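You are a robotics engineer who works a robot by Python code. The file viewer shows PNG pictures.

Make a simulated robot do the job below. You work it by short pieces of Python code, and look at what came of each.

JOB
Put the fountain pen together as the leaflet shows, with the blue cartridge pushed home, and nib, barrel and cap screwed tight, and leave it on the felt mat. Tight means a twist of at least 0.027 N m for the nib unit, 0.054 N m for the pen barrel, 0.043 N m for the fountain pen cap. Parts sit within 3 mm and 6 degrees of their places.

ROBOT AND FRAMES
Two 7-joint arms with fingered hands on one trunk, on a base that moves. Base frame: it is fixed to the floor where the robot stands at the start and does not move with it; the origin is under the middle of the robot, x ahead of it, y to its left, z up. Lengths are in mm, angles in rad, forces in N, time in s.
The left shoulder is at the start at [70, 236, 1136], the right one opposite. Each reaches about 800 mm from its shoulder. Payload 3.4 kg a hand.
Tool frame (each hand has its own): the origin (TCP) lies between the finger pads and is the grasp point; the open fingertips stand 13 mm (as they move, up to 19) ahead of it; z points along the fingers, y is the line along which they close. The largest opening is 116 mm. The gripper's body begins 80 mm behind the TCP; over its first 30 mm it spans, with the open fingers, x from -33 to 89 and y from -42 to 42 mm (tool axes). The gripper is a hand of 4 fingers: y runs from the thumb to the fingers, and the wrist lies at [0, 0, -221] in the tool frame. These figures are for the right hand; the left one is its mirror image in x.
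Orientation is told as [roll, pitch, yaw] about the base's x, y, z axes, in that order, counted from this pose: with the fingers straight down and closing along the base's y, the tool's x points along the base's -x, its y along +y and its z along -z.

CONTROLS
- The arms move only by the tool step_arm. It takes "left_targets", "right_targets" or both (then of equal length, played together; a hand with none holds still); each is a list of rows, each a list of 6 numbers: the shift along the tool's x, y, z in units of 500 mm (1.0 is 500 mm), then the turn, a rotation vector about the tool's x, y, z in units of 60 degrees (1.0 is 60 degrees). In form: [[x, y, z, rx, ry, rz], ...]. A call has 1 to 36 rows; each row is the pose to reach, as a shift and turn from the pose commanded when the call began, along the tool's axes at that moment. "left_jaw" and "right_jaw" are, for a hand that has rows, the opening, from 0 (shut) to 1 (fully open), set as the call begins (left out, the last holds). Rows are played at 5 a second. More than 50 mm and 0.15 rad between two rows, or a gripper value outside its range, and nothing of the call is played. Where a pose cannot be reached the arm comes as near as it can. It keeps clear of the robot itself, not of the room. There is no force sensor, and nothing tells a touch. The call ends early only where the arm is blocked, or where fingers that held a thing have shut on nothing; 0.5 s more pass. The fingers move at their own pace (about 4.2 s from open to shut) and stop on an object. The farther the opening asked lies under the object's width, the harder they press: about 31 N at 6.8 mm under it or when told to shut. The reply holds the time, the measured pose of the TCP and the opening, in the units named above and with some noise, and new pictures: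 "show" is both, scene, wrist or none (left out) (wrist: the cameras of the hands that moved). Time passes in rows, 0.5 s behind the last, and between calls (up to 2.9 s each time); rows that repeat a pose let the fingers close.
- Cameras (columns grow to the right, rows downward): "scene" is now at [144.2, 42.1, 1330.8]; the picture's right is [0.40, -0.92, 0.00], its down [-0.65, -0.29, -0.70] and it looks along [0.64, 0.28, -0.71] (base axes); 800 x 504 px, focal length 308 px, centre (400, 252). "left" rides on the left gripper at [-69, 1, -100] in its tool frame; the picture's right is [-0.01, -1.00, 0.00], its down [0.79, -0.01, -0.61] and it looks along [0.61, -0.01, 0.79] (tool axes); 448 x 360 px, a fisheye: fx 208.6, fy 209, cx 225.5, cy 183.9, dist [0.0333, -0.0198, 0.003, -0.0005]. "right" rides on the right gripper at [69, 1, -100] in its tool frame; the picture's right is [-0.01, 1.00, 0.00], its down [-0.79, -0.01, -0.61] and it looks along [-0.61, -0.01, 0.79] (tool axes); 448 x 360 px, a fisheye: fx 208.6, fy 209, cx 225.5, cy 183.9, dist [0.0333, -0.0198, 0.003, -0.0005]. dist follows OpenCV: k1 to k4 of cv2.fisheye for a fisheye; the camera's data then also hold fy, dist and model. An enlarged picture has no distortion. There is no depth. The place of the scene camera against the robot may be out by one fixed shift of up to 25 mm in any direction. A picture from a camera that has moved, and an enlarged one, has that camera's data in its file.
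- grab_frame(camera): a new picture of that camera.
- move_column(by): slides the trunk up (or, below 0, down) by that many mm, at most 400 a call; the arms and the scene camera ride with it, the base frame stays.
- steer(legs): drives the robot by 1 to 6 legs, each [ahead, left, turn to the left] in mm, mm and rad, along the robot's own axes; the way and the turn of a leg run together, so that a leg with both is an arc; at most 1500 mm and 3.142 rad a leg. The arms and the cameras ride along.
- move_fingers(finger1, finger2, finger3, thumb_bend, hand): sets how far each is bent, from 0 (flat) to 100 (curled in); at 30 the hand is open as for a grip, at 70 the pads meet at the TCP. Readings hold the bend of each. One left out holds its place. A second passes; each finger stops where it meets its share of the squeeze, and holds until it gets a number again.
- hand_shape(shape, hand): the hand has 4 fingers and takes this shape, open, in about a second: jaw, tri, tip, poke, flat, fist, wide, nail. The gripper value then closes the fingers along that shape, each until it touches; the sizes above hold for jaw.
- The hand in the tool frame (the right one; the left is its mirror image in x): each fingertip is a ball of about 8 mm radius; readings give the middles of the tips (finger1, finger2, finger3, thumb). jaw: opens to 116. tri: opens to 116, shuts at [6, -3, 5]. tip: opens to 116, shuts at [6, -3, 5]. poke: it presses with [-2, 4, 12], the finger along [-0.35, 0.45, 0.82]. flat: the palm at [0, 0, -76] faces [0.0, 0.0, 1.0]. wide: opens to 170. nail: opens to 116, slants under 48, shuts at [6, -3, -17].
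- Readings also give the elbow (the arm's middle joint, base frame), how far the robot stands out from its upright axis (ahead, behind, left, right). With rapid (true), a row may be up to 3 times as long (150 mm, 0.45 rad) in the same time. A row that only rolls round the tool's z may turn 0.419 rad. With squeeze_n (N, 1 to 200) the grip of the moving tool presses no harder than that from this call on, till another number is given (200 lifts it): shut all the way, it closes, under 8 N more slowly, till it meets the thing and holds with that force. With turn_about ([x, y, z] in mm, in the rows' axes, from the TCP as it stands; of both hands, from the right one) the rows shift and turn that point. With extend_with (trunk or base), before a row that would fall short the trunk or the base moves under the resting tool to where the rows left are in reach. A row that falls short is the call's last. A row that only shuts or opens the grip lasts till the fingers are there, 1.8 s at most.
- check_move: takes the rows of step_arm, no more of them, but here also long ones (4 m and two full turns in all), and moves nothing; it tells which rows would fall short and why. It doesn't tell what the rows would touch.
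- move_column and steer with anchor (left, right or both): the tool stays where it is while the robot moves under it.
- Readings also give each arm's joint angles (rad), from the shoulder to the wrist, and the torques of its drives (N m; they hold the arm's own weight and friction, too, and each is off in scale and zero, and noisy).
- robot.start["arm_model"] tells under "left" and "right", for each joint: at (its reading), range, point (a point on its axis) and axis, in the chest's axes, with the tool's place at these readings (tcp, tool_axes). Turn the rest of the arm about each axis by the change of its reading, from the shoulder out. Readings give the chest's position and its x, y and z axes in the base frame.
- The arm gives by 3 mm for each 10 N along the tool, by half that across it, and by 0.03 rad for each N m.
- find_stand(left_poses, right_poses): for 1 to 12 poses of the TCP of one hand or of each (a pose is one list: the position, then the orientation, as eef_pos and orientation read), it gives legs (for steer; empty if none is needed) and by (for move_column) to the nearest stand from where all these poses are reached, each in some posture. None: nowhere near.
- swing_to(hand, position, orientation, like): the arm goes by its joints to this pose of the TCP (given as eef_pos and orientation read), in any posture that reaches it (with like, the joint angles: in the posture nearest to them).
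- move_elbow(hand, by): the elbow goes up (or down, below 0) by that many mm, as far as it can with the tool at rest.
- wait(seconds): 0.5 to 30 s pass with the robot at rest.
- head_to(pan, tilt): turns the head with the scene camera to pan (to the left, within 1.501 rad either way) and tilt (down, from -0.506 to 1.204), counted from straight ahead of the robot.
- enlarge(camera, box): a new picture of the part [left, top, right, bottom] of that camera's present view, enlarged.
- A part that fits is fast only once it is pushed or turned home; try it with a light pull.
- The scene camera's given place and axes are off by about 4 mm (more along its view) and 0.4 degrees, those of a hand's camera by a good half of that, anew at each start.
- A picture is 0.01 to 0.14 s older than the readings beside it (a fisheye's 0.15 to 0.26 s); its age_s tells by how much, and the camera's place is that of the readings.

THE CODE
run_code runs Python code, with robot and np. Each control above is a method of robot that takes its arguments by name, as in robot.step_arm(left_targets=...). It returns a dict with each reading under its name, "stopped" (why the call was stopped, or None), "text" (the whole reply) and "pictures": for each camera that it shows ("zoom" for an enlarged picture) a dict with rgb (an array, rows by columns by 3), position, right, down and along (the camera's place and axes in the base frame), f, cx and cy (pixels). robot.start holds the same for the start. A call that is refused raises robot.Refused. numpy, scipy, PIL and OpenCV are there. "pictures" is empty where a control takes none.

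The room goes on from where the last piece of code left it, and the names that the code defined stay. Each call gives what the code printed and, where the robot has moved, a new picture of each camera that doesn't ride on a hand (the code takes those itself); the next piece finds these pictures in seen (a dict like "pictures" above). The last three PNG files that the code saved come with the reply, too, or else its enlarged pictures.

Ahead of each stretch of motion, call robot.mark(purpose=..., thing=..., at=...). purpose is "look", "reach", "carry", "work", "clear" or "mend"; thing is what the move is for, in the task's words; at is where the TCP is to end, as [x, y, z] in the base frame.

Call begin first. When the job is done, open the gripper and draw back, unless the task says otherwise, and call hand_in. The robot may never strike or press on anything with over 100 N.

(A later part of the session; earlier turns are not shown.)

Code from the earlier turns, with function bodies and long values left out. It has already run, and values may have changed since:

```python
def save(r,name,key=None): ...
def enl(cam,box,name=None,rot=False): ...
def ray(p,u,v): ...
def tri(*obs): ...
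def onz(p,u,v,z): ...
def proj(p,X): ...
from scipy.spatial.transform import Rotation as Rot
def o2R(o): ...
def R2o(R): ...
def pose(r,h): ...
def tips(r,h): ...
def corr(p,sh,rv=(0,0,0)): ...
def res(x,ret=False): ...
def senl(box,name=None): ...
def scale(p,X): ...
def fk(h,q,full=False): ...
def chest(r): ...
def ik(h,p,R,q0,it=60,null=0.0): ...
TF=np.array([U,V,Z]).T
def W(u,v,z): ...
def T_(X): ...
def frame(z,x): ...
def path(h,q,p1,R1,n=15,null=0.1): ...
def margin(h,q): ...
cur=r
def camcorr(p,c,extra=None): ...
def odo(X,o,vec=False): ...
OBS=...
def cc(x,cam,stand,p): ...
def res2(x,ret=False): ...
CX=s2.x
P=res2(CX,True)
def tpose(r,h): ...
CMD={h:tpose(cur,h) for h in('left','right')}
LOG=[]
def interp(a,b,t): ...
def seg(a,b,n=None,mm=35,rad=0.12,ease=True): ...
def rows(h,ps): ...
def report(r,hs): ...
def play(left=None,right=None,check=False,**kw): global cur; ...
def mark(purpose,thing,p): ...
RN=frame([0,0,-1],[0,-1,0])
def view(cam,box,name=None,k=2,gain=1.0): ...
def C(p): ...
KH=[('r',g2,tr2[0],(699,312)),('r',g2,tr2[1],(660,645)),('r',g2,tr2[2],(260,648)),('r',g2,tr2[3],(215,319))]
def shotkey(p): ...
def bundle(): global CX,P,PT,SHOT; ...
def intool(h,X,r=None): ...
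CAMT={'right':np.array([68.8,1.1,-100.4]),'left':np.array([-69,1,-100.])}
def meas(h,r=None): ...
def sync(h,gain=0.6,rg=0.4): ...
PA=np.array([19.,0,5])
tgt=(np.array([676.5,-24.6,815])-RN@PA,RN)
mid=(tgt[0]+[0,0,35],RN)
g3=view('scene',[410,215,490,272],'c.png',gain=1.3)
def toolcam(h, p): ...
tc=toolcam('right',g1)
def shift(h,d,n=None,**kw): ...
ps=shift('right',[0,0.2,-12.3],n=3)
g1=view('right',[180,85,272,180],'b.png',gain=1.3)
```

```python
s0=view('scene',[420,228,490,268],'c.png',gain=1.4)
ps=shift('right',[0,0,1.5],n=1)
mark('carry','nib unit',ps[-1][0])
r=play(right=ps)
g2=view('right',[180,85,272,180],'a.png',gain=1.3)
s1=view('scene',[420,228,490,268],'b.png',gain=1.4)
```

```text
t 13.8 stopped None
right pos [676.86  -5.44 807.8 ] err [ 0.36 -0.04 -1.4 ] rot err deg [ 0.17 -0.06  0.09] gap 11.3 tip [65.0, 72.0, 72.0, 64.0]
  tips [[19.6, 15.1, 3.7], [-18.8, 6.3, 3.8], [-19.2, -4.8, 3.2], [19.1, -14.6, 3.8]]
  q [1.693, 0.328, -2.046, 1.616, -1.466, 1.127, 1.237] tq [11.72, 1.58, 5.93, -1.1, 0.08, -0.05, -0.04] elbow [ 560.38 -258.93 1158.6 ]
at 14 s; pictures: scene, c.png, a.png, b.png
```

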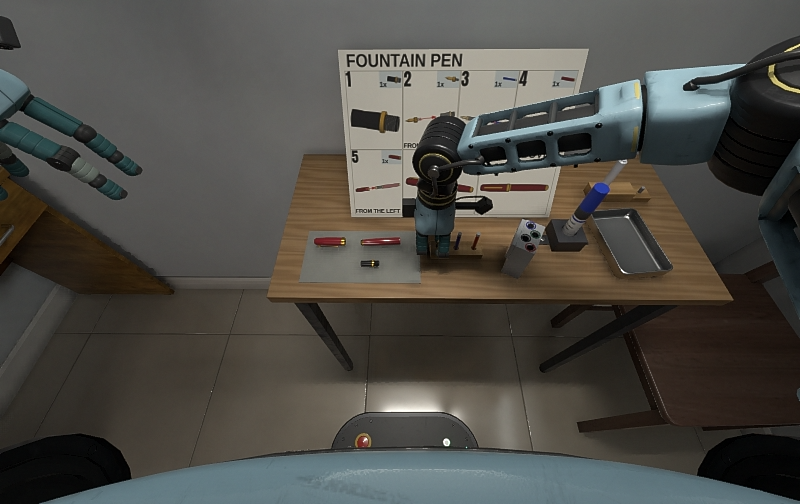

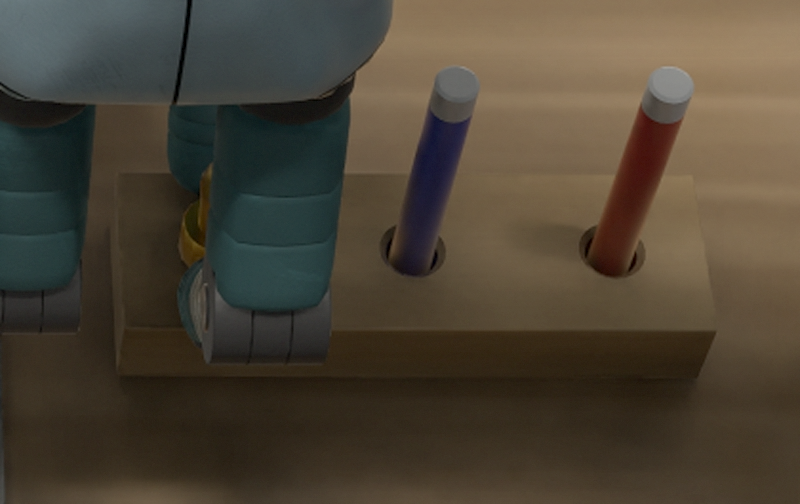

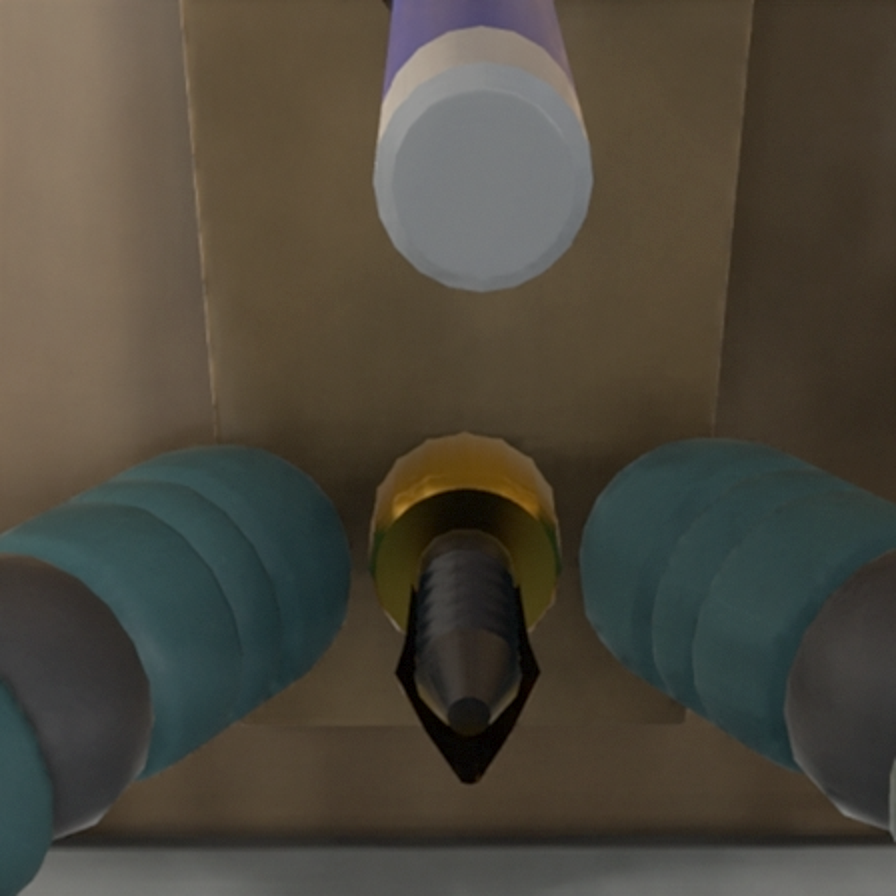

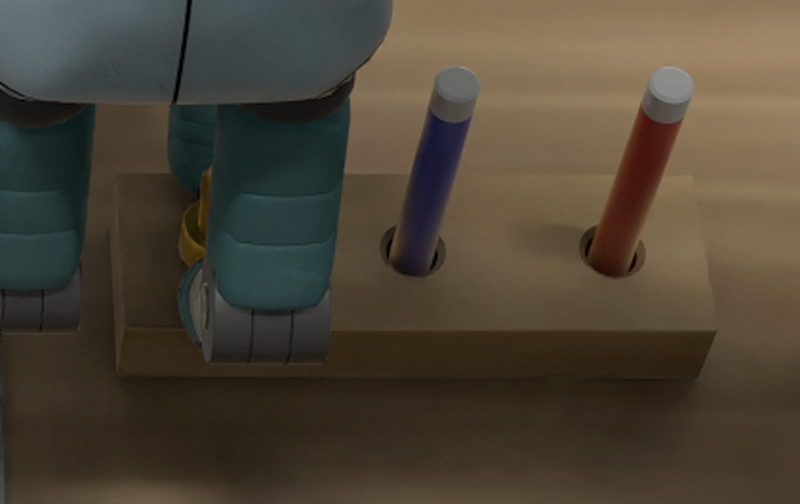

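```python
ps=shift('right',[0,0,1.5],n=1)
r=play(right=ps)
g2=view('right',[180,85,272,180],'a.png',gain=1.3)
g3=view('right',[170,160,290,240],'c.png',gain=1.5)
s1=view('scene',[420,228,490,268],'b.png',gain=1.4)
```

```text
t 14.3 stopped None
right pos [678.48  -5.09 808.4 ] err [ 1.98  0.31 -2.3 ] rot err deg [0.23 0.06 0.03] gap 10.8 tip [65.0, 72.0, 72.0, 65.0]
  tips [[19.8, 16.3, 4.2], [-18.8, 6.3, 3.8], [-19.2, -4.8, 3.2], [17.3, -13.9, 3.7]]
  q [1.693, 0.328, -2.044, 1.613, -1.463, 1.131, 1.234] tq [13.74, 1.47, 6.87, -2.56, -0.38, 0.18, -0.07] elbow [ 560.38 -258.93 1158.6 ]
at 14 s; pictures: scene, a.png, c.png, b.png
```

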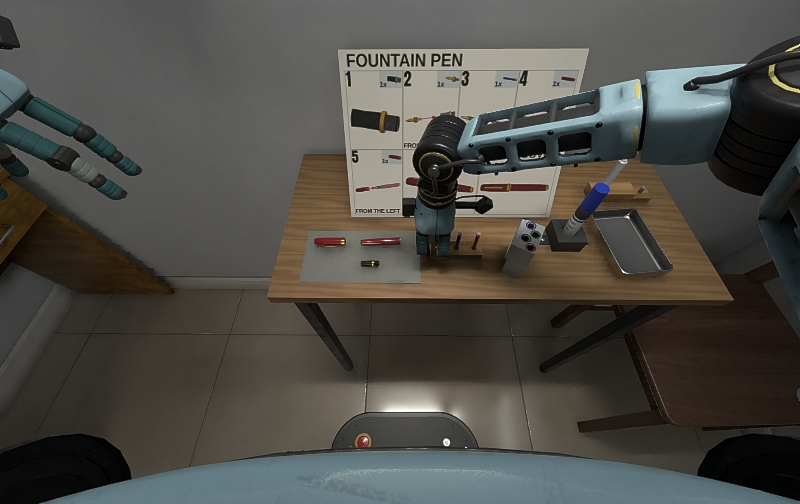

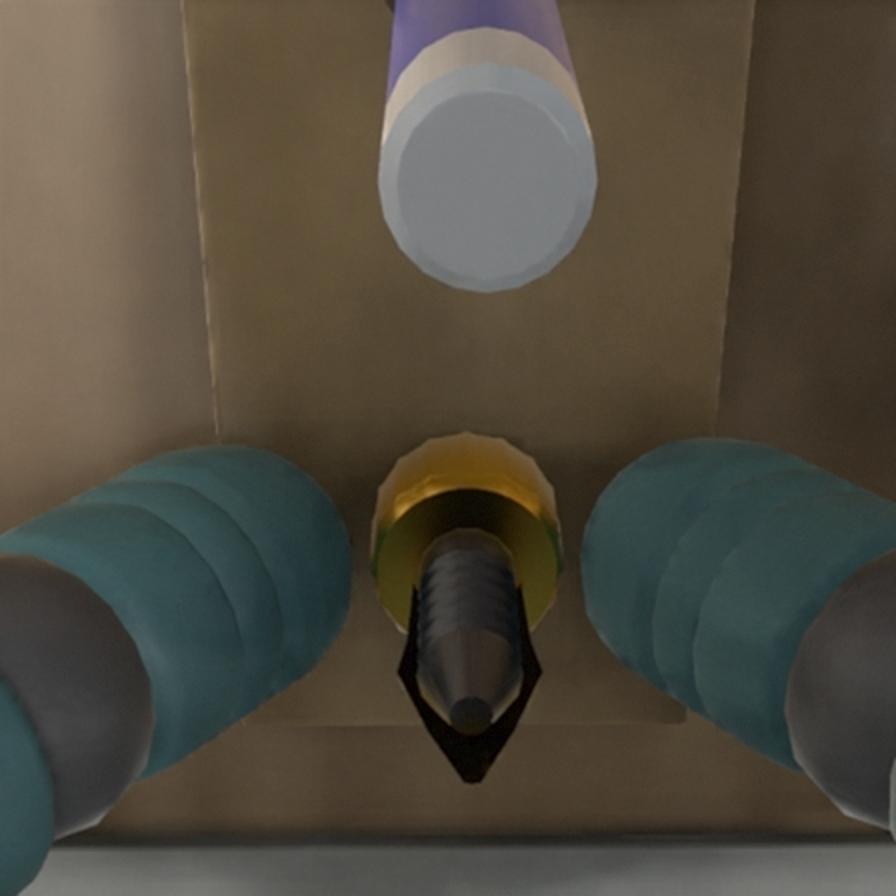

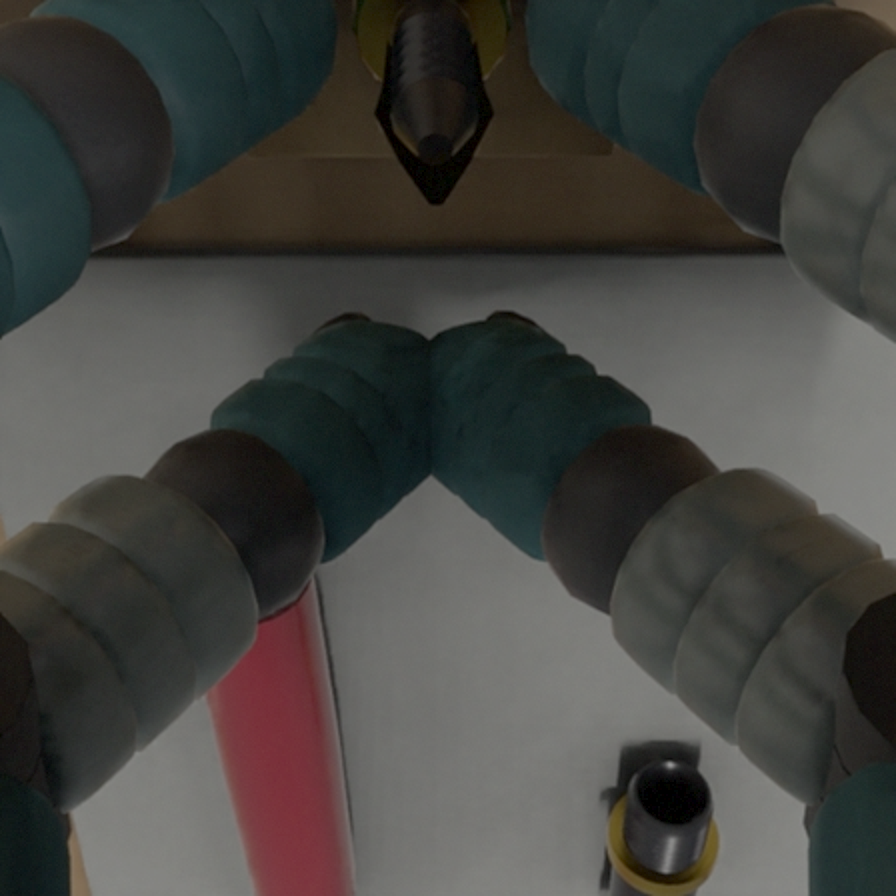

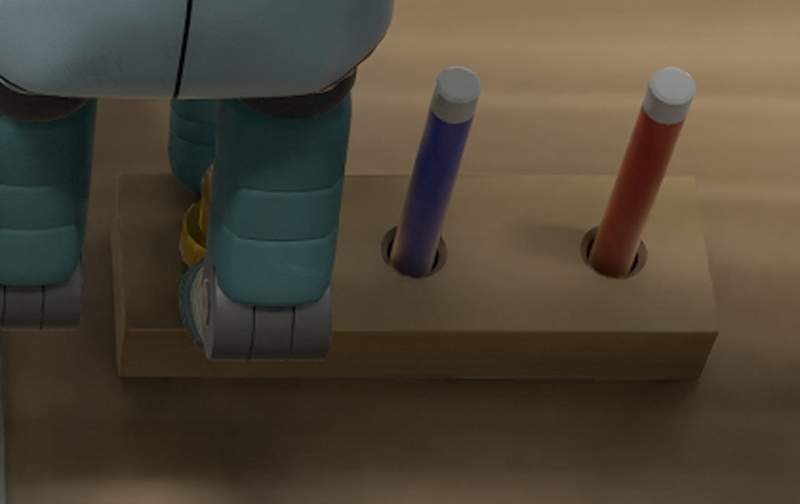

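```python
ps=shift('right',[0,0,0.5],n=1)
mark('mend','nib unit',ps[-1][0])
r=play(right=ps*3,right_jaw=0,squeeze_n=2)
g2=view('right',[180,85,272,180],'a.png',gain=1.3)
s1=view('scene',[420,228,490,268],'b.png',gain=1.4)
```

```text
t 15.4 stopped None
right pos [677.97  -5.07 811.  ] err [ 1.47  0.33 -0.2 ] rot err deg [ 0.23 -0.06  0.03] gap 8.6 tip [66.0, 71.0, 71.0, 66.0]
  tips [[19.0, 14.9, 4.2], [-19.3, 7.9, 4.2], [-19.0, -6.8, 4.0], [18.6, -11.0, 3.8]]
  q [1.695, 0.33, -2.042, 1.611, -1.461, 1.133, 1.232] tq [12.61, 1.31, 6.23, -2.03, -0.05, 0.14, 0.0] elbow [ 557.21 -260.27 1155.6 ]
at 15 s; pictures: scene, a.png, b.png
```

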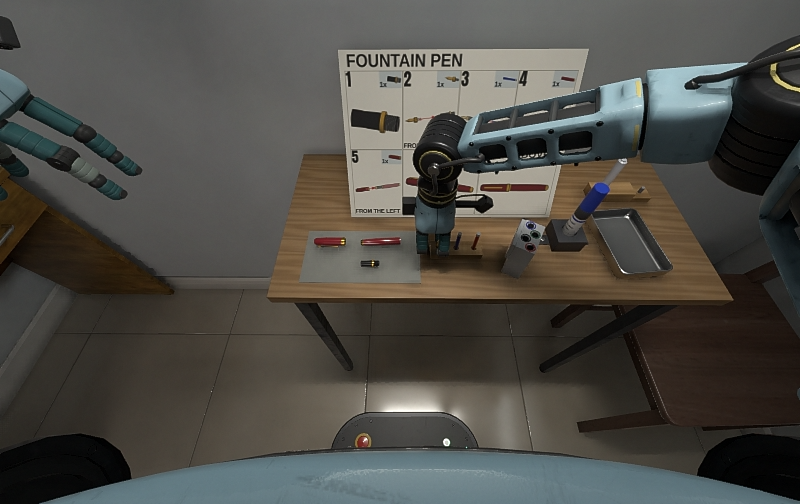

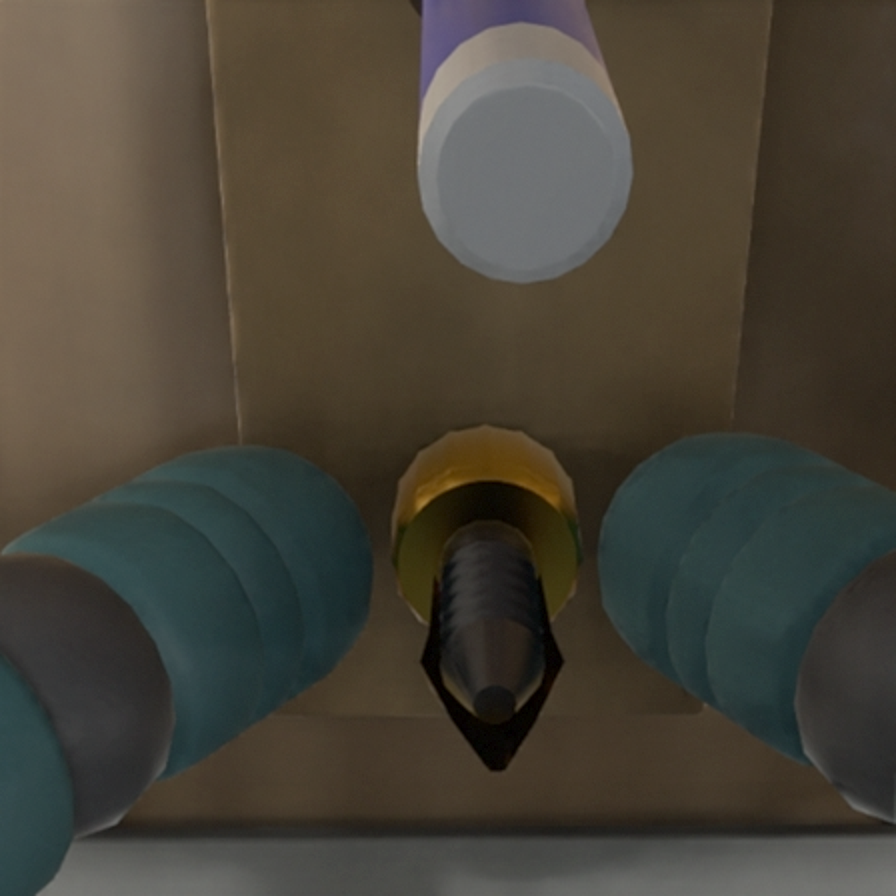

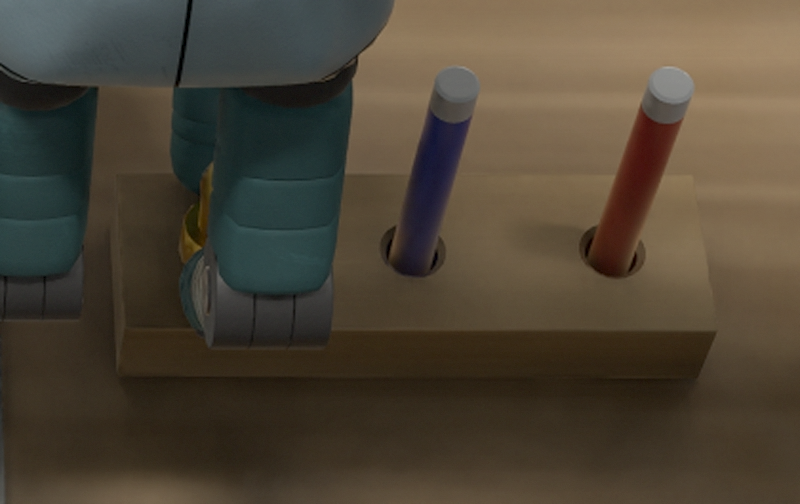

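```python
ps=shift('right',[-0.5,0,-1.2],n=1)
mark('reach','nib unit',ps[-1][0])
r=play(right=ps*2)
g2=view('right',[180,85,272,180],'a.png',gain=1.3)
s1=view('scene',[420,228,490,268],'b.png',gain=1.4)
```

```text
t 16.0 stopped None
right pos [677.66  -5.11 810.7 ] err [1.66 0.29 0.7 ] rot err deg [ 0.11 -0.06  0.15] gap 7.2 tip [66.0, 71.0, 71.0, 66.0]
  tips [[18.6, 14.4, 4.0], [-19.3, 7.9, 4.2], [-19.0, -6.8, 4.0], [18.6, -11.0, 3.8]]
  q [1.696, 0.33, -2.042, 1.614, -1.463, 1.133, 1.232] tq [12.17, 1.57, 6.05, -1.75, -0.09, 0.13, 0.04] elbow [ 557.21 -260.27 1155.6 ]
at 16 s; pictures: scene, a.png, b.png
```

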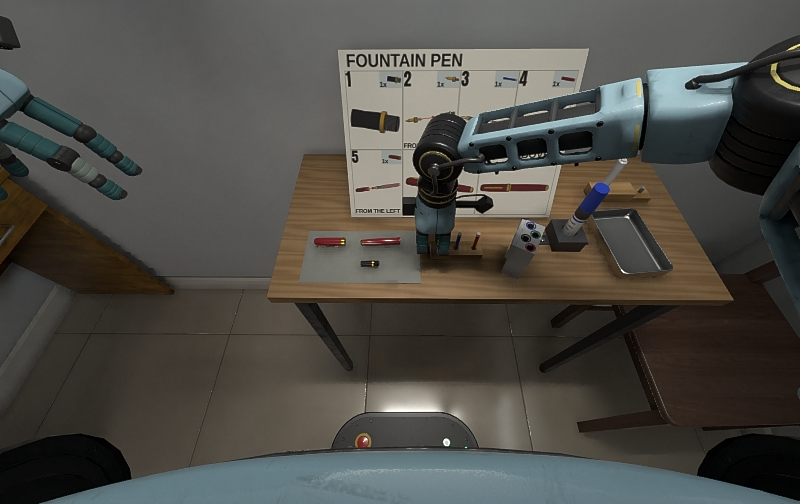

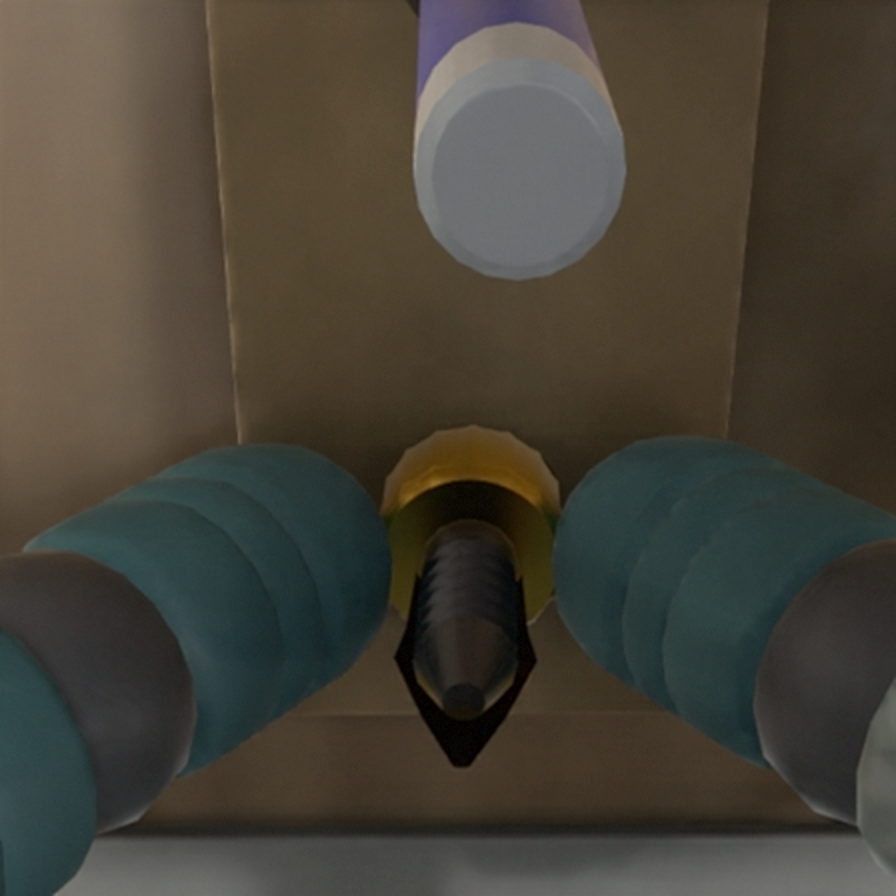

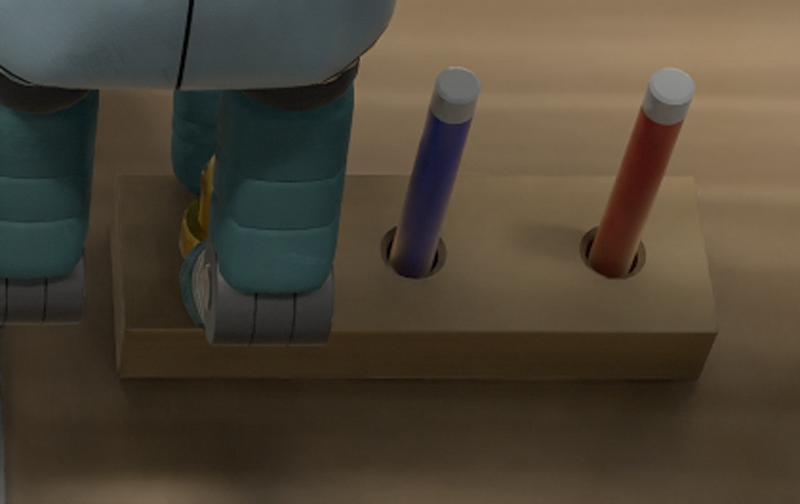

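```python
def tochest(p,R,r=None):
    cp,cR=chest(r or cur);return cR.T@(W(*p)-cp),cR.T@TF@R
def fromchest(p,R=None,r=None):
    cp,cR=chest(r or cur);return T_(cp+cR@p)
RS=frame([0,0,-1],[0,1,0])
pL=np.array([635,240,910.])
qL,e=ik('left',*tochest(pL,RS),[1.3,0.9,-1.5,1.8,1.4,-1.5,1.3]);print(qL,e)
q0=np.array(cur['left_joint angles'])
for t in np.linspace(0,1,9):
    p,R,pts,_=fk('left',q0+t*(qL-q0),True);print(fromchest(p),R[:,2],'elbow',fromchest(pts[3]))
for phi in (20,35,50,65,90):
    d=[np.cos(np.radians(phi)),-np.sin(np.radians(phi)),0];q=qL
    for n,p,R in [('pick',[645,93,797],RS),('lift',[640,80,880],RS),('down',[625,70,880],frame(d,[0,0,1])),('half',[625,70,900],frame(d,np.cross([0,0,1],d))),('up',[625,70,900],frame(d,[0,0,-1]))]:
        q,e=path('left',q,*tochest(np.array(p,float),R),null=0.05);print(phi,n,q,round(e,3),'elbow',fromchest(fk('left',q,True)[2][3]))
```

```text
[ 1.43  0.99 -1.43  2.06  1.51 -1.63  1.06] 3.924805127797099e-06
[ 599.74  427.35 1058.15] [ 0.  0. -1.] elbow [ 317.24  532.28 1234.  ]
[ 594.46  439.19 1029.89] [ 0.   -0.06 -1.  ] elbow [ 306.71  542.99 1202.49]
[594.7  433.59 999.34] [-0.   -0.13 -0.99] elbow [ 307.25  548.94 1169.91]
[600.25 412.7  970.96] [-0.01 -0.18 -0.98] elbow [ 318.59  549.98 1139.83]
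[609.04 380.31 947.91] [-0.03 -0.21 -0.98] elbow [ 339.33  546.19 1115.58]
[618.3  341.36 931.38] [-0.04 -0.21 -0.98] elbow [ 367.13  537.85 1099.81]
[625.84 301.42 920.7 ] [-0.05 -0.18 -0.98] elbow [ 398.97  525.37 1094.31]
[630.99 266.   914.11] [-0.04 -0.1  -0.99] elbow [ 431.55  509.32 1099.79]
[634.95 239.98 910.01] [ 0.  0. -1.] elbow [ 461.6   490.35 1115.98]
20 pick [ 1.32  0.46 -1.65  1.74  1.31 -1.43  1.3 ] 0.0 elbow [ 538.2   373.99 1069.66]
20 lift [ 1.49  0.45 -1.59  1.81  1.49 -1.53  1.36] 0.0 elbow [ 547.65  370.24 1115.92]
20 down [ 1.56  0.08 -2.57  2.2  -0.42 -1.96  0.86] 0.114 elbow [ 563.48  284.64 1109.32]
20 half [ 0.95  0.69 -2.01  2.26 -0.96 -1.46  1.81] 0.0 elbow [467.48 431.12 994.6 ]
20 up [ 0.07  0.7  -1.17  2.26 -1.21 -0.92  3.  ] 0.082 elbow [316.58 433.34 912.43]
35 pick [ 1.32  0.46 -1.65  1.74  1.31 -1.43  1.3 ] 0.0 elbow [ 538.2   373.99 1069.66]
35 lift [ 1.49  0.45 -1.59  1.81  1.49 -1.53  1.36] 0.0 elbow [ 547.65  370.24 1115.92]
35 down [ 1.48  0.51 -2.57  2.22 -0.93 -1.49  0.7 ] 0.072 elbow [ 532.36  398.16 1091.28]
35 half [ 0.99  0.91 -1.99  2.28 -1.11 -1.05  1.97] 0.0 elbow [ 441.36  475.95 1023.08]
35 up [-0.26  0.68 -0.71  2.28 -1.14 -0.31  3.  ] 0.088 elbow [252.02 433.79 914.38]
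50 pick [ 1.32  0.46 -1.65  1.74  1.31 -1.43  1.3 ] 0.0 elbow [ 538.2   373.99 1069.66]
50 lift [ 1.49  0.45 -1.59  1.81  1.49 -1.53  1.36] 0.0 elbow [ 547.65  370.24 1115.92]
50 down [ 1.53  0.72 -2.56  2.16 -1.26 -1.1   0.88] 0.021 elbow [ 503.98  445.96 1103.53]
50 half [ 1.13  1.02 -2.05  2.23 -1.38 -0.73  2.32] 0.0 elbow [ 431.72  497.39 1054.69]
50 up [ 0.11  0.98 -0.95  2.23 -1.57 -0.24  3.  ] 0.759 elbow [324.02 490.74 967.73]
65 pick [ 1.32  0.46 -1.65  1.74  1.31 -1.43  1.3 ] 0.0 elbow [ 538.2   373.99 1069.66]
65 lift [ 1.49  0.45 -1.59  1.81  1.49 -1.53  1.36] 0.0 elbow [ 547.65  370.24 1115.92]
65 down [ 1.58  0.8  -2.54  2.04 -1.68 -0.88  1.26] 0.0 elbow [ 491.86  461.85 1114.28]
65 half [ 1.41  0.99 -2.27  2.1  -1.83 -0.66  2.88] 0.0 elbow [ 452.46  493.82 1092.19]
65 up [ 1.68  0.8  -2.57  2.12 -1.59 -0.89  3.  ] 1.372 elbow [ 492.61  462.38 1134.7 ]
90 pick [ 1.32  0.46 -1.65  1.74  1.31 -1.43  1.3 ] 0.0 elbow [ 538.2   373.99 1069.66]
90 lift [ 1.49  0.45 -1.59  1.81  1.49 -1.53  1.36] 0.0 elbow [ 547.65  370.24 1115.92]
90 down [ 0.63  0.91 -1.21  1.71  2.84 -0.83  2.7 ] 0.0 elbow [409.24 476.45 990.41]
90 half [ 1.12  0.79 -1.86  1.39  2.86 -1.24  3.  ] 1.315 elbow [ 476.74  451.99 1037.07]
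90 up [ 0.65  0.38 -1.65  0.69  2.86 -2.01  3.  ] 2.459 elbow [446.95 353.19 924.38]
at 16 s; pictures: none, as the robot has not moved
```

```python
def swing(h,p,R,like):
    global cur
    r=robot.swing_to(hand=h,position=[float(v) for v in W(*p)],orientation=[float(v) for v in R2o(TF@R)],like=[float(v) for v in like])
    cur=r;LOG.append(r);CMD[h]=(np.array(p,float),R);report(r,[h]);return r
pL=np.array([630,290,930.])
qL,e=ik('left',*tochest(pL,RS),[1.3,0.9,-1.3,1.9,1.4,-1.6,1.1]);print(qL,e)
mark('reach','grip section',[645,170,860])
r=swing('left',pL,RS,qL)
if not r['stopped']:
    r=play(left=seg(CMD['left'],([645.5,170,860],RS),n=14),left_jaw=26/116)
gl1=save(robot.grab_frame(camera='left'),'a.png')
g2=view('right',[180,85,272,180],'b.png',gain=1.3)
```

```text
[ 1.33  1.14 -1.25  2.09  1.53 -1.7   0.93] 1.1998377292190574e-06
t 19.2 stopped None
left pos [629.74 290.36 929.2 ] err [-0.26  0.36 -0.8 ] rot err deg [-0.23 -0.11  0.01] gap 115.8 jaw [30.0, 30.0, 30.0, 30.0]
  tips [[-19.1, 66.3, 4.6], [19.4, 66.1, 5.1], [18.7, -65.9, 4.9], [-19.1, -67.2, 5.3]]
  q [1.342, 1.143, -1.253, 2.098, 1.543, -1.709, 0.935] tq [12.01, 1.13, 7.78, 0.22, -0.03, 0.0, -0.01] elbow [ 425.59  513.91 1112.1 ]
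t 22.5 stopped None
left pos [645.62 169.31 861.  ] err [ 0.12 -0.69  1.  ] rot err deg [-0.11 -0.    0.01] gap 25.9 jaw [61.0, 61.0, 61.0, 61.0]
  tips [[-19.7, 21.0, 4.5], [19.0, 20.6, 5.1], [19.0, -20.4, 4.8], [-19.1, -21.4, 4.9]]
  q [1.246, 0.731, -1.368, 1.95, 1.34, -1.641, 1.182] tq [13.44, 1.34, 7.68, 1.67, -0.14, 0.12, -0.03] elbow [ 501.75  438.83 1069.3 ]
at 23 s; pictures: scene, a.png, b.png
```

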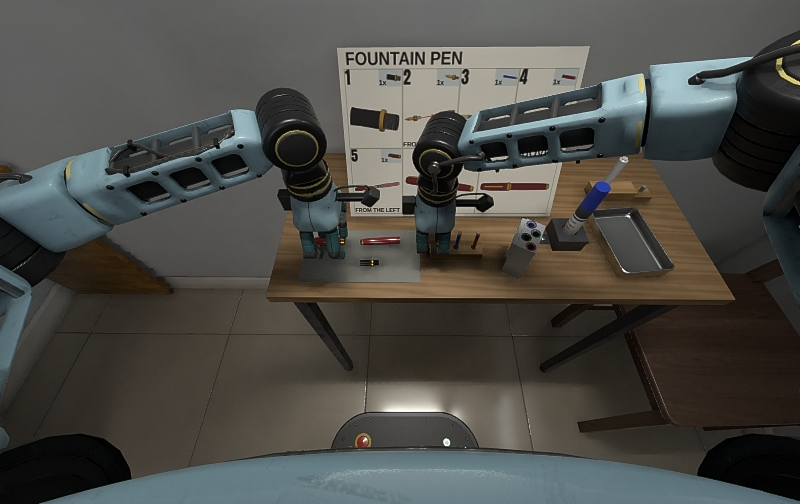

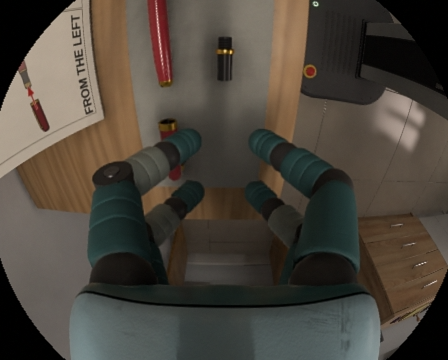

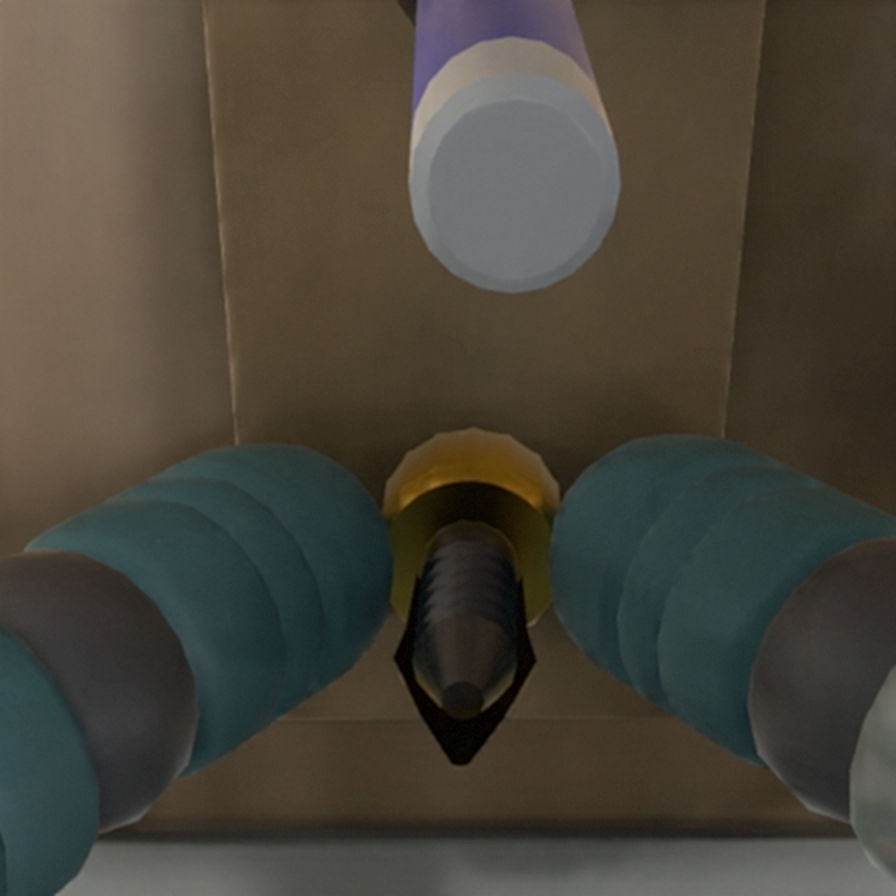

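```python
l1=view('left',[195,28,257,90],'a.png',gain=1.3)
l2=view('left',[150,100,292,230],'b.png',gain=1.3)
l3=view('scene',[295,215,425,295],'c.png',gain=1.3)
for k in ('secF','secR'): print(k,proj(C(l1),P[k][0]),proj(C(l3),P[k][0]))
for k in ('capO','m1'): print(k,proj(C(l2),P[k][0]))
for k in ('m1','m2'): print(k,proj(C(l3),P[k][0]))
for t in tips(cur,'left'): print(proj(C(l2),t),8/scale(C(l2),t),proj(C(l3),t))
print(meas('left'));print(cur['chest position'],cur['chest axes'],cur['robot x, y, heading'])
```

```text
secF [454.48 763.19] [400.28 302.5 ]
secR [463.67 137.12] [514.21 299.24]
capO [134.88 191.93]
m1 [673.18 592.65]
m1 [ 19.12 418.08]
m2 [772.46 421.72]
[262.52 314.59] 85.17230190746426 [298.87 119.43]
[300.79 626.47] 70.24774940223463 [164.72 122.09]
[660.74 630.29] 70.22819603798698 [143.59 242.38]
[711.85 322.02] 84.44854292854804 [281.14 245.43]
(array([645.78, 169.16, 860.98]), array([[-0.,  1.,  0.],
       [ 1.,  0., -0.],
       [-0., -0., -1.]]), array([ 0.34, -0.29, -0.04]))
[208.7, 90.5, 1133.3] [[0.9749, 0.2224, -0.0029], [-0.2224, 0.9749, -0.0005], [0.0027, 0.0011, 1.0]] [206.1, 87.6, 0.229]
at 23 s; pictures: a.png, b.png, c.png
```

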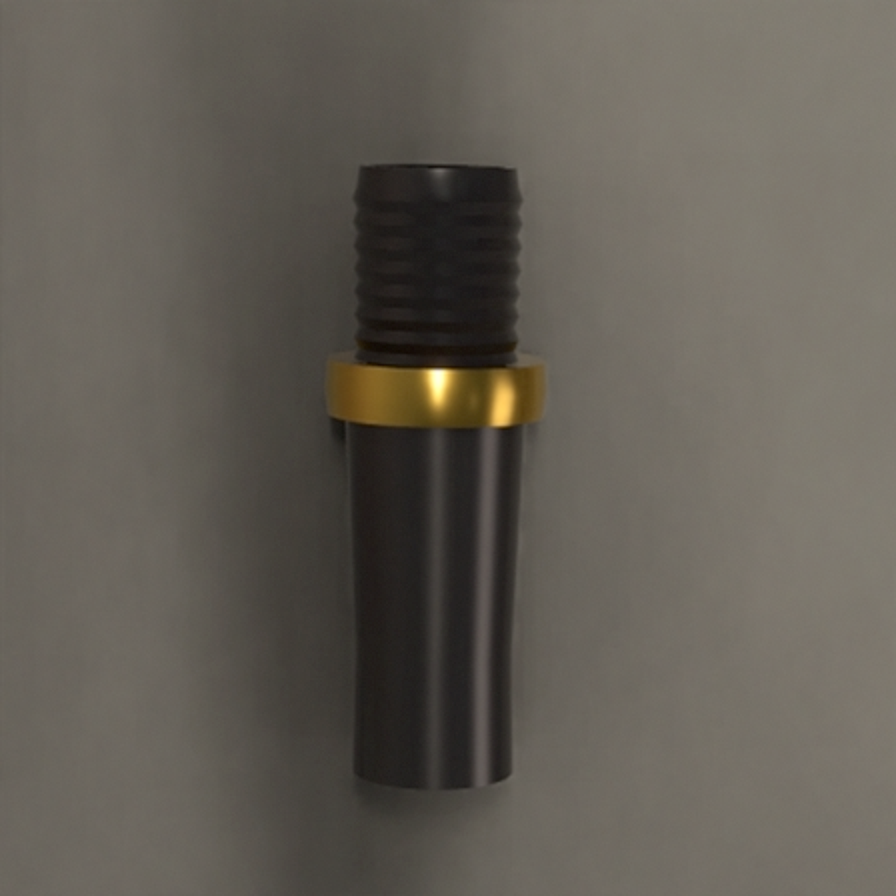

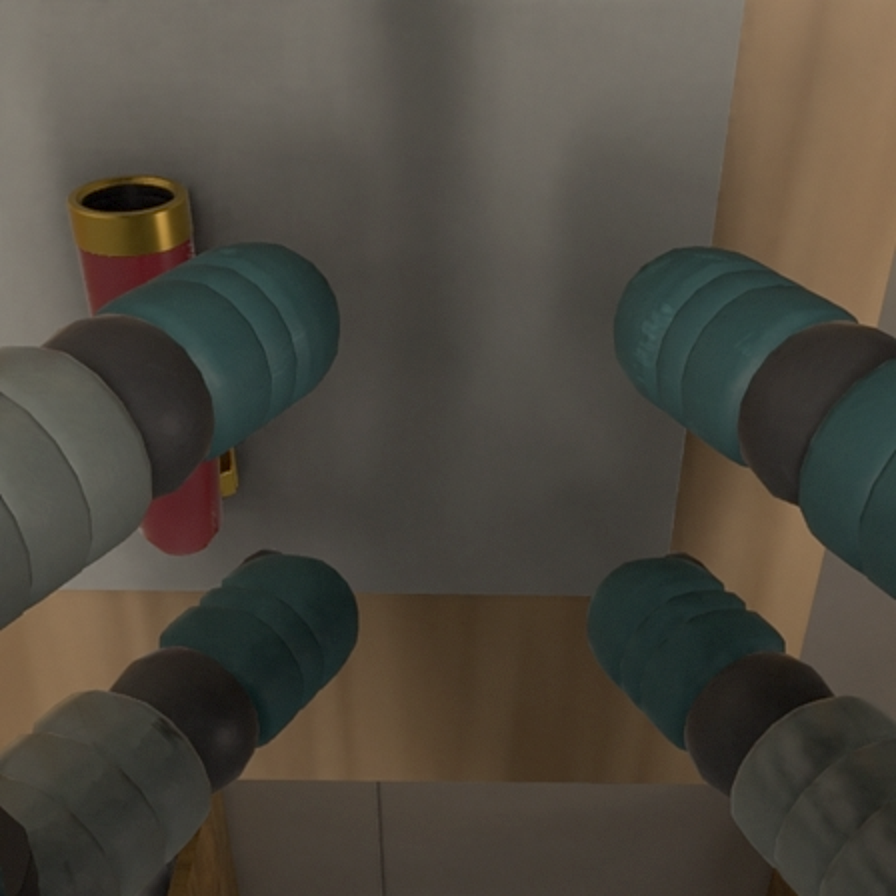

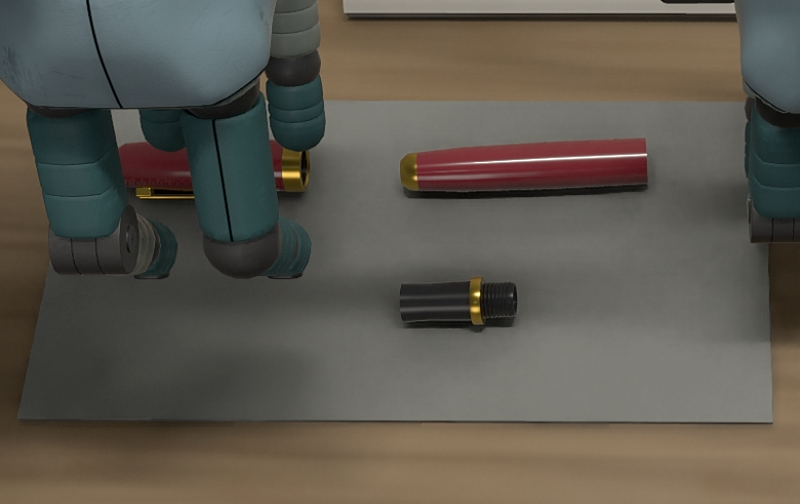

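```python
tl2=tips(cur,'left')
KH+=[('l',l2,tl2[0],(255,326)),('l',l2,tl2[1],(288,626)),('l',l2,tl2[2],(658,629)),('l',l2,tl2[3],(698,330))]
OBS['secF'].append(('l',1,l1,433,771));OBS['secR'].append(('l',1,l1,438,166));OBS['capO'].append(('l',1,l2,128,197))
bundle()
print(T_(onz(C(l1),433,771,788)),T_(onz(C(l1),438,166,790.3)),T_(onz(C(l1),436,357,789.5)),T_(onz(C(l1),436,416,789.5)))
for a,b in (((327,390),(547,392)),((353,772),(512,774)),((346,435),(523,437)),((353,240),(522,242)),((355,650),(514,652))):
    print(np.linalg.norm(onz(C(l1),*a,789)-onz(C(l1),*b,789)))
```

```text
[ -6.04  -0.28 -12.63  -3.32   2.33  -3.32  -2.79  -8.72   2.77  -1.34  -0.52   0.29   2.98   0.23   1.82   0.21  -1.46   0.11   0.91  -0.3   -1.28  -0.16
   0.15   1.25] 31.75444424126868
[[ 0.18  0.14 -0.19 -0.03  0.15  0.44]
 [-0.23  0.26 -0.41 -1.16 -0.08  0.18]
 [-0.26  0.14 -0.84  1.76  0.13  0.8 ]
 [-0.49 -0.08  0.87  0.41 -1.02  0.31]]
m1 [608.76 241.22 781.75] [0.05, 0.2, 0.15, 0.15]
m2 [607.46  12.06 782.13] [0.4, 0.25, 0.34, 0.28]
m3 [726.58  11.44 782.82] [0.09, 0.34, 0.2, 0.18]
m4 [728.15 240.64 782.86] [0.25, 0.31, 0.07]
blue [676.7  -58.51 845.04] [0.12, 0.08, 0.16, 0.15, 0.15]
red [676.49 -92.42 845.06] [0.12, 0.13, 0.05, 0.08, 0.11]
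nibtip [677.2  -23.2  826.56] [0.21, 0.31, 0.11, 0.15]
collar [677.03 -24.64 804.02] [0.2, 0.27, 0.37, 0.11, 0.39]
bluehole [676.76 -58.64 796.66] [0.11, 0.1, 0.08, 0.09, 0.03]
r1 [661.15  -8.71 796.6 ] [0.1, 0.51, 0.24, 0.1, 0.16]
r2 [ 660.68 -108.    796.68] [0.23, 0.36, 0.08, 0.13, 0.14]
r3 [ 692.17 -108.39  796.58] [0.04, 0.12, 0.05, 0.12, 0.15]
r4 [692.68  -8.87 796.43] [0.09, 0.4, 0.13, 0.21, 0.5]
rb [661.55  -8.67 780.8 ] [0.23, 0.27, 0.04]
secF [645.78 126.91 788.08] [0.12, 0.11, 0.23]
secR [645.67  91.45 790.18] [0.25, 0.16, 0.13, 0.16]
barO [697.88  50.64 790.11] [0.23, 0.21, 0.02]
barE [693.7  130.31 789.81] [0.03, 0.03]
capO [695.4  161.58 791.38] [0.0, 0.05, 0.05]
capE [695.65 222.88 791.58] [0.05, 0.05]
[646.04 126.66 788.  ] [645.92  91.62 790.3 ] [645.98 101.5  789.5 ] [645.96 104.75 789.5 ]
15.025414028807846
11.952629544344978
12.220320811833517
11.142239981551498
11.58037582508545
at 23 s; pictures: none, as the robot has not moved
```

```python
ps=shift('right',[0,0,14],n=5)
mark('carry','nib unit',ps[-1][0])
r=play(right=ps,right_jaw=0,squeeze_n=4)
g2=view('right',[180,85,272,180],'a.png',gain=1.3)
s1=view('scene',[420,218,490,268],'b.png',gain=1.4)
```

```text
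t 23.9 stopped None
right pos [678.26  -6.98 823.6 ] err [ 2.26 -1.58 -0.4 ] rot err deg [ 0.23 -0.06  0.15] gap 4.8 tip [67.0, 71.0, 71.0, 67.0]
  tips [[19.4, 12.8, 4.3], [-18.5, 6.6, 4.6], [-19.1, -6.3, 4.6], [16.9, -11.0, 4.0]]
  q [1.737, 0.344, -2.035, 1.641, -1.433, 1.152, 1.232] tq [12.76, 1.95, 6.22, -2.16, -0.06, 0.13, 0.03] elbow [ 553.54 -260.67 1166.8 ]
at 24 s; pictures: scene, a.png, b.png
```

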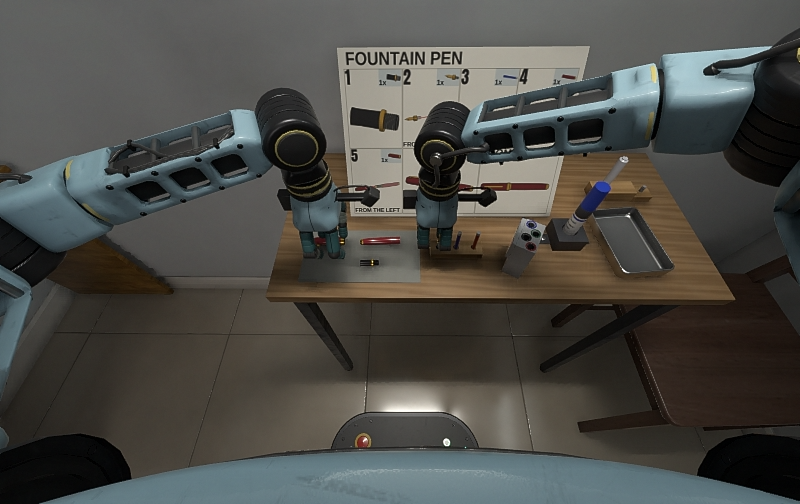

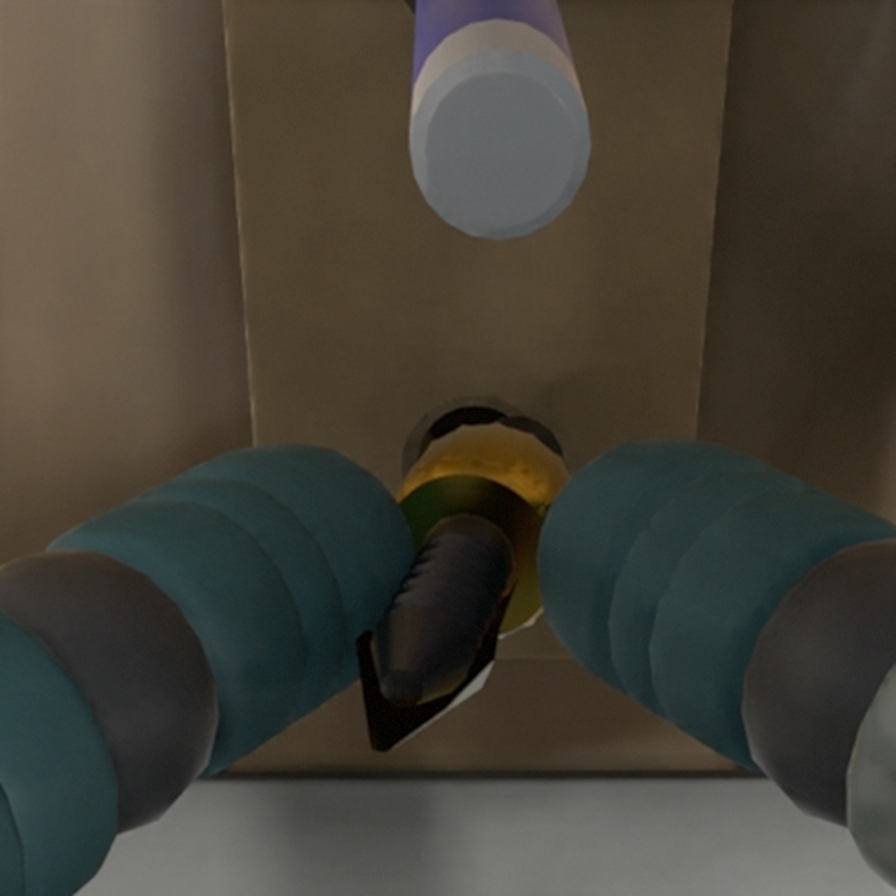

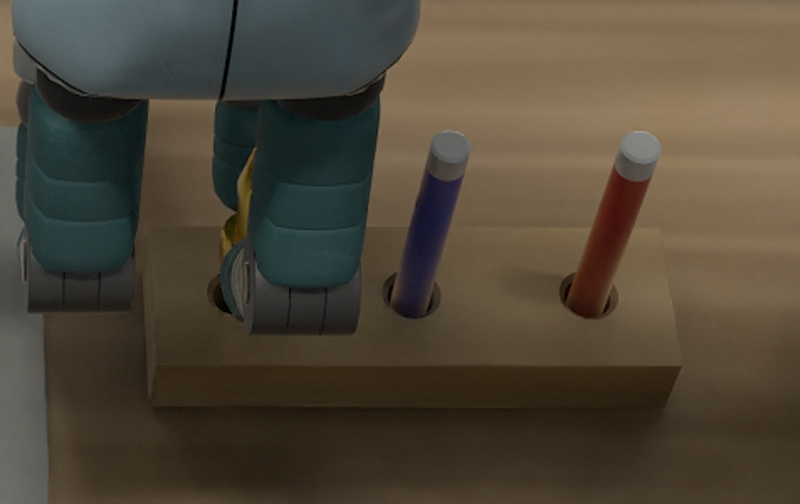

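```python
g2=view('right',[200,105,256,175],'a.png',gain=1.6)
gl=robot.grab_frame(camera='left')['pictures']['left']
X=W(677,-25,812);print(proj(gl,X))
s1=view('scene',[425,228,455,256],'b.png',gain=1.6)
print(robot.grab_frame(camera='right')['text'])
```

```text
[182.85 -97.75]
taken
at 24 s; pictures: a.png, b.png
```

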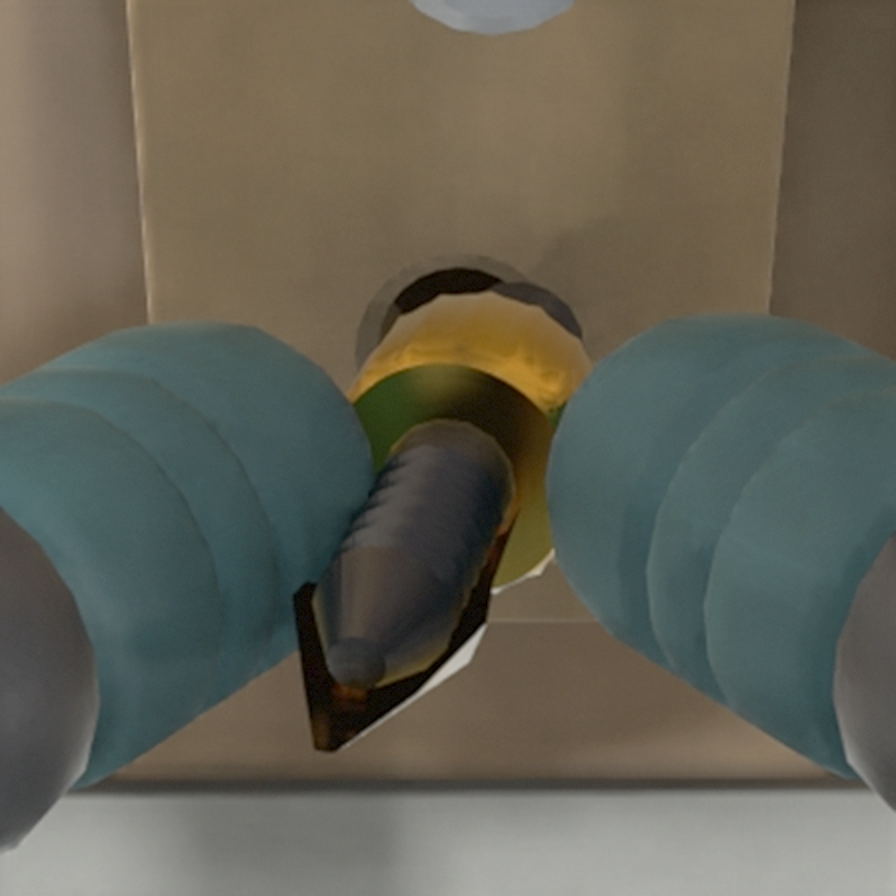

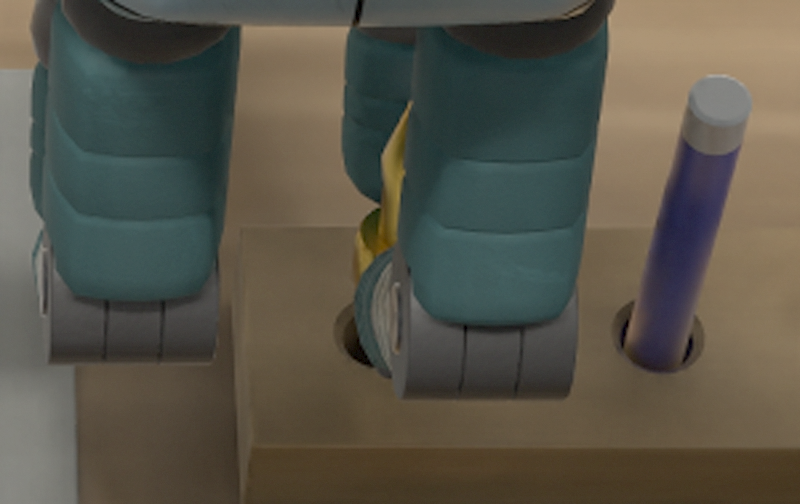

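```python
sync('left',0.6,0.4)
RS2=Rot.from_rotvec([np.radians(-3.5),0,0]).as_matrix()@RS;print(RS2)
mark('reach','grip section',[645.8,155,835])
r=play(left=seg(CMD['left'],([645.8,155,835],RS2),n=4))
print(r['right_finger_gap'],r['right_fingertips'])
g2=view('right',[200,105,256,175],'a.png',gain=1.6)
s1=view('scene',[425,228,455,256],'b.png',gain=1.6)
```

```text
sync left cam-eef [ 0.54 -0.49 -0.18] CMD [645.8  169.48 860.55]
[[ 0.    1.    0.  ]
 [ 1.    0.   -0.06]
 [-0.06  0.   -1.  ]]
t 25.0 stopped None
left pos [644.38 155.64 832.6 ] err [-1.42  0.64 -2.4 ] rot err deg [0.12 0.4  0.16] gap 25.9 jaw [61.0, 61.0, 61.0, 61.0]
  tips [[-19.7, 21.0, 4.5], [19.0, 20.6, 5.1], [19.0, -20.4, 4.8], [-19.1, -21.4, 4.9]]
  q [1.185, 0.719, -1.381, 1.925, 1.302, -1.553, 1.173] tq [13.42, 1.22, 8.0, 1.91, -0.12, 0.14, -0.08] elbow [ 496.92  437.87 1052.2 ]
4.8 [[19.4, 12.8, 4.3], [-18.5, 6.6, 4.6], [-19.1, -6.3, 4.6], [16.9, -11.0, 4.0]]
at 25 s; pictures: scene, a.png, b.png
```

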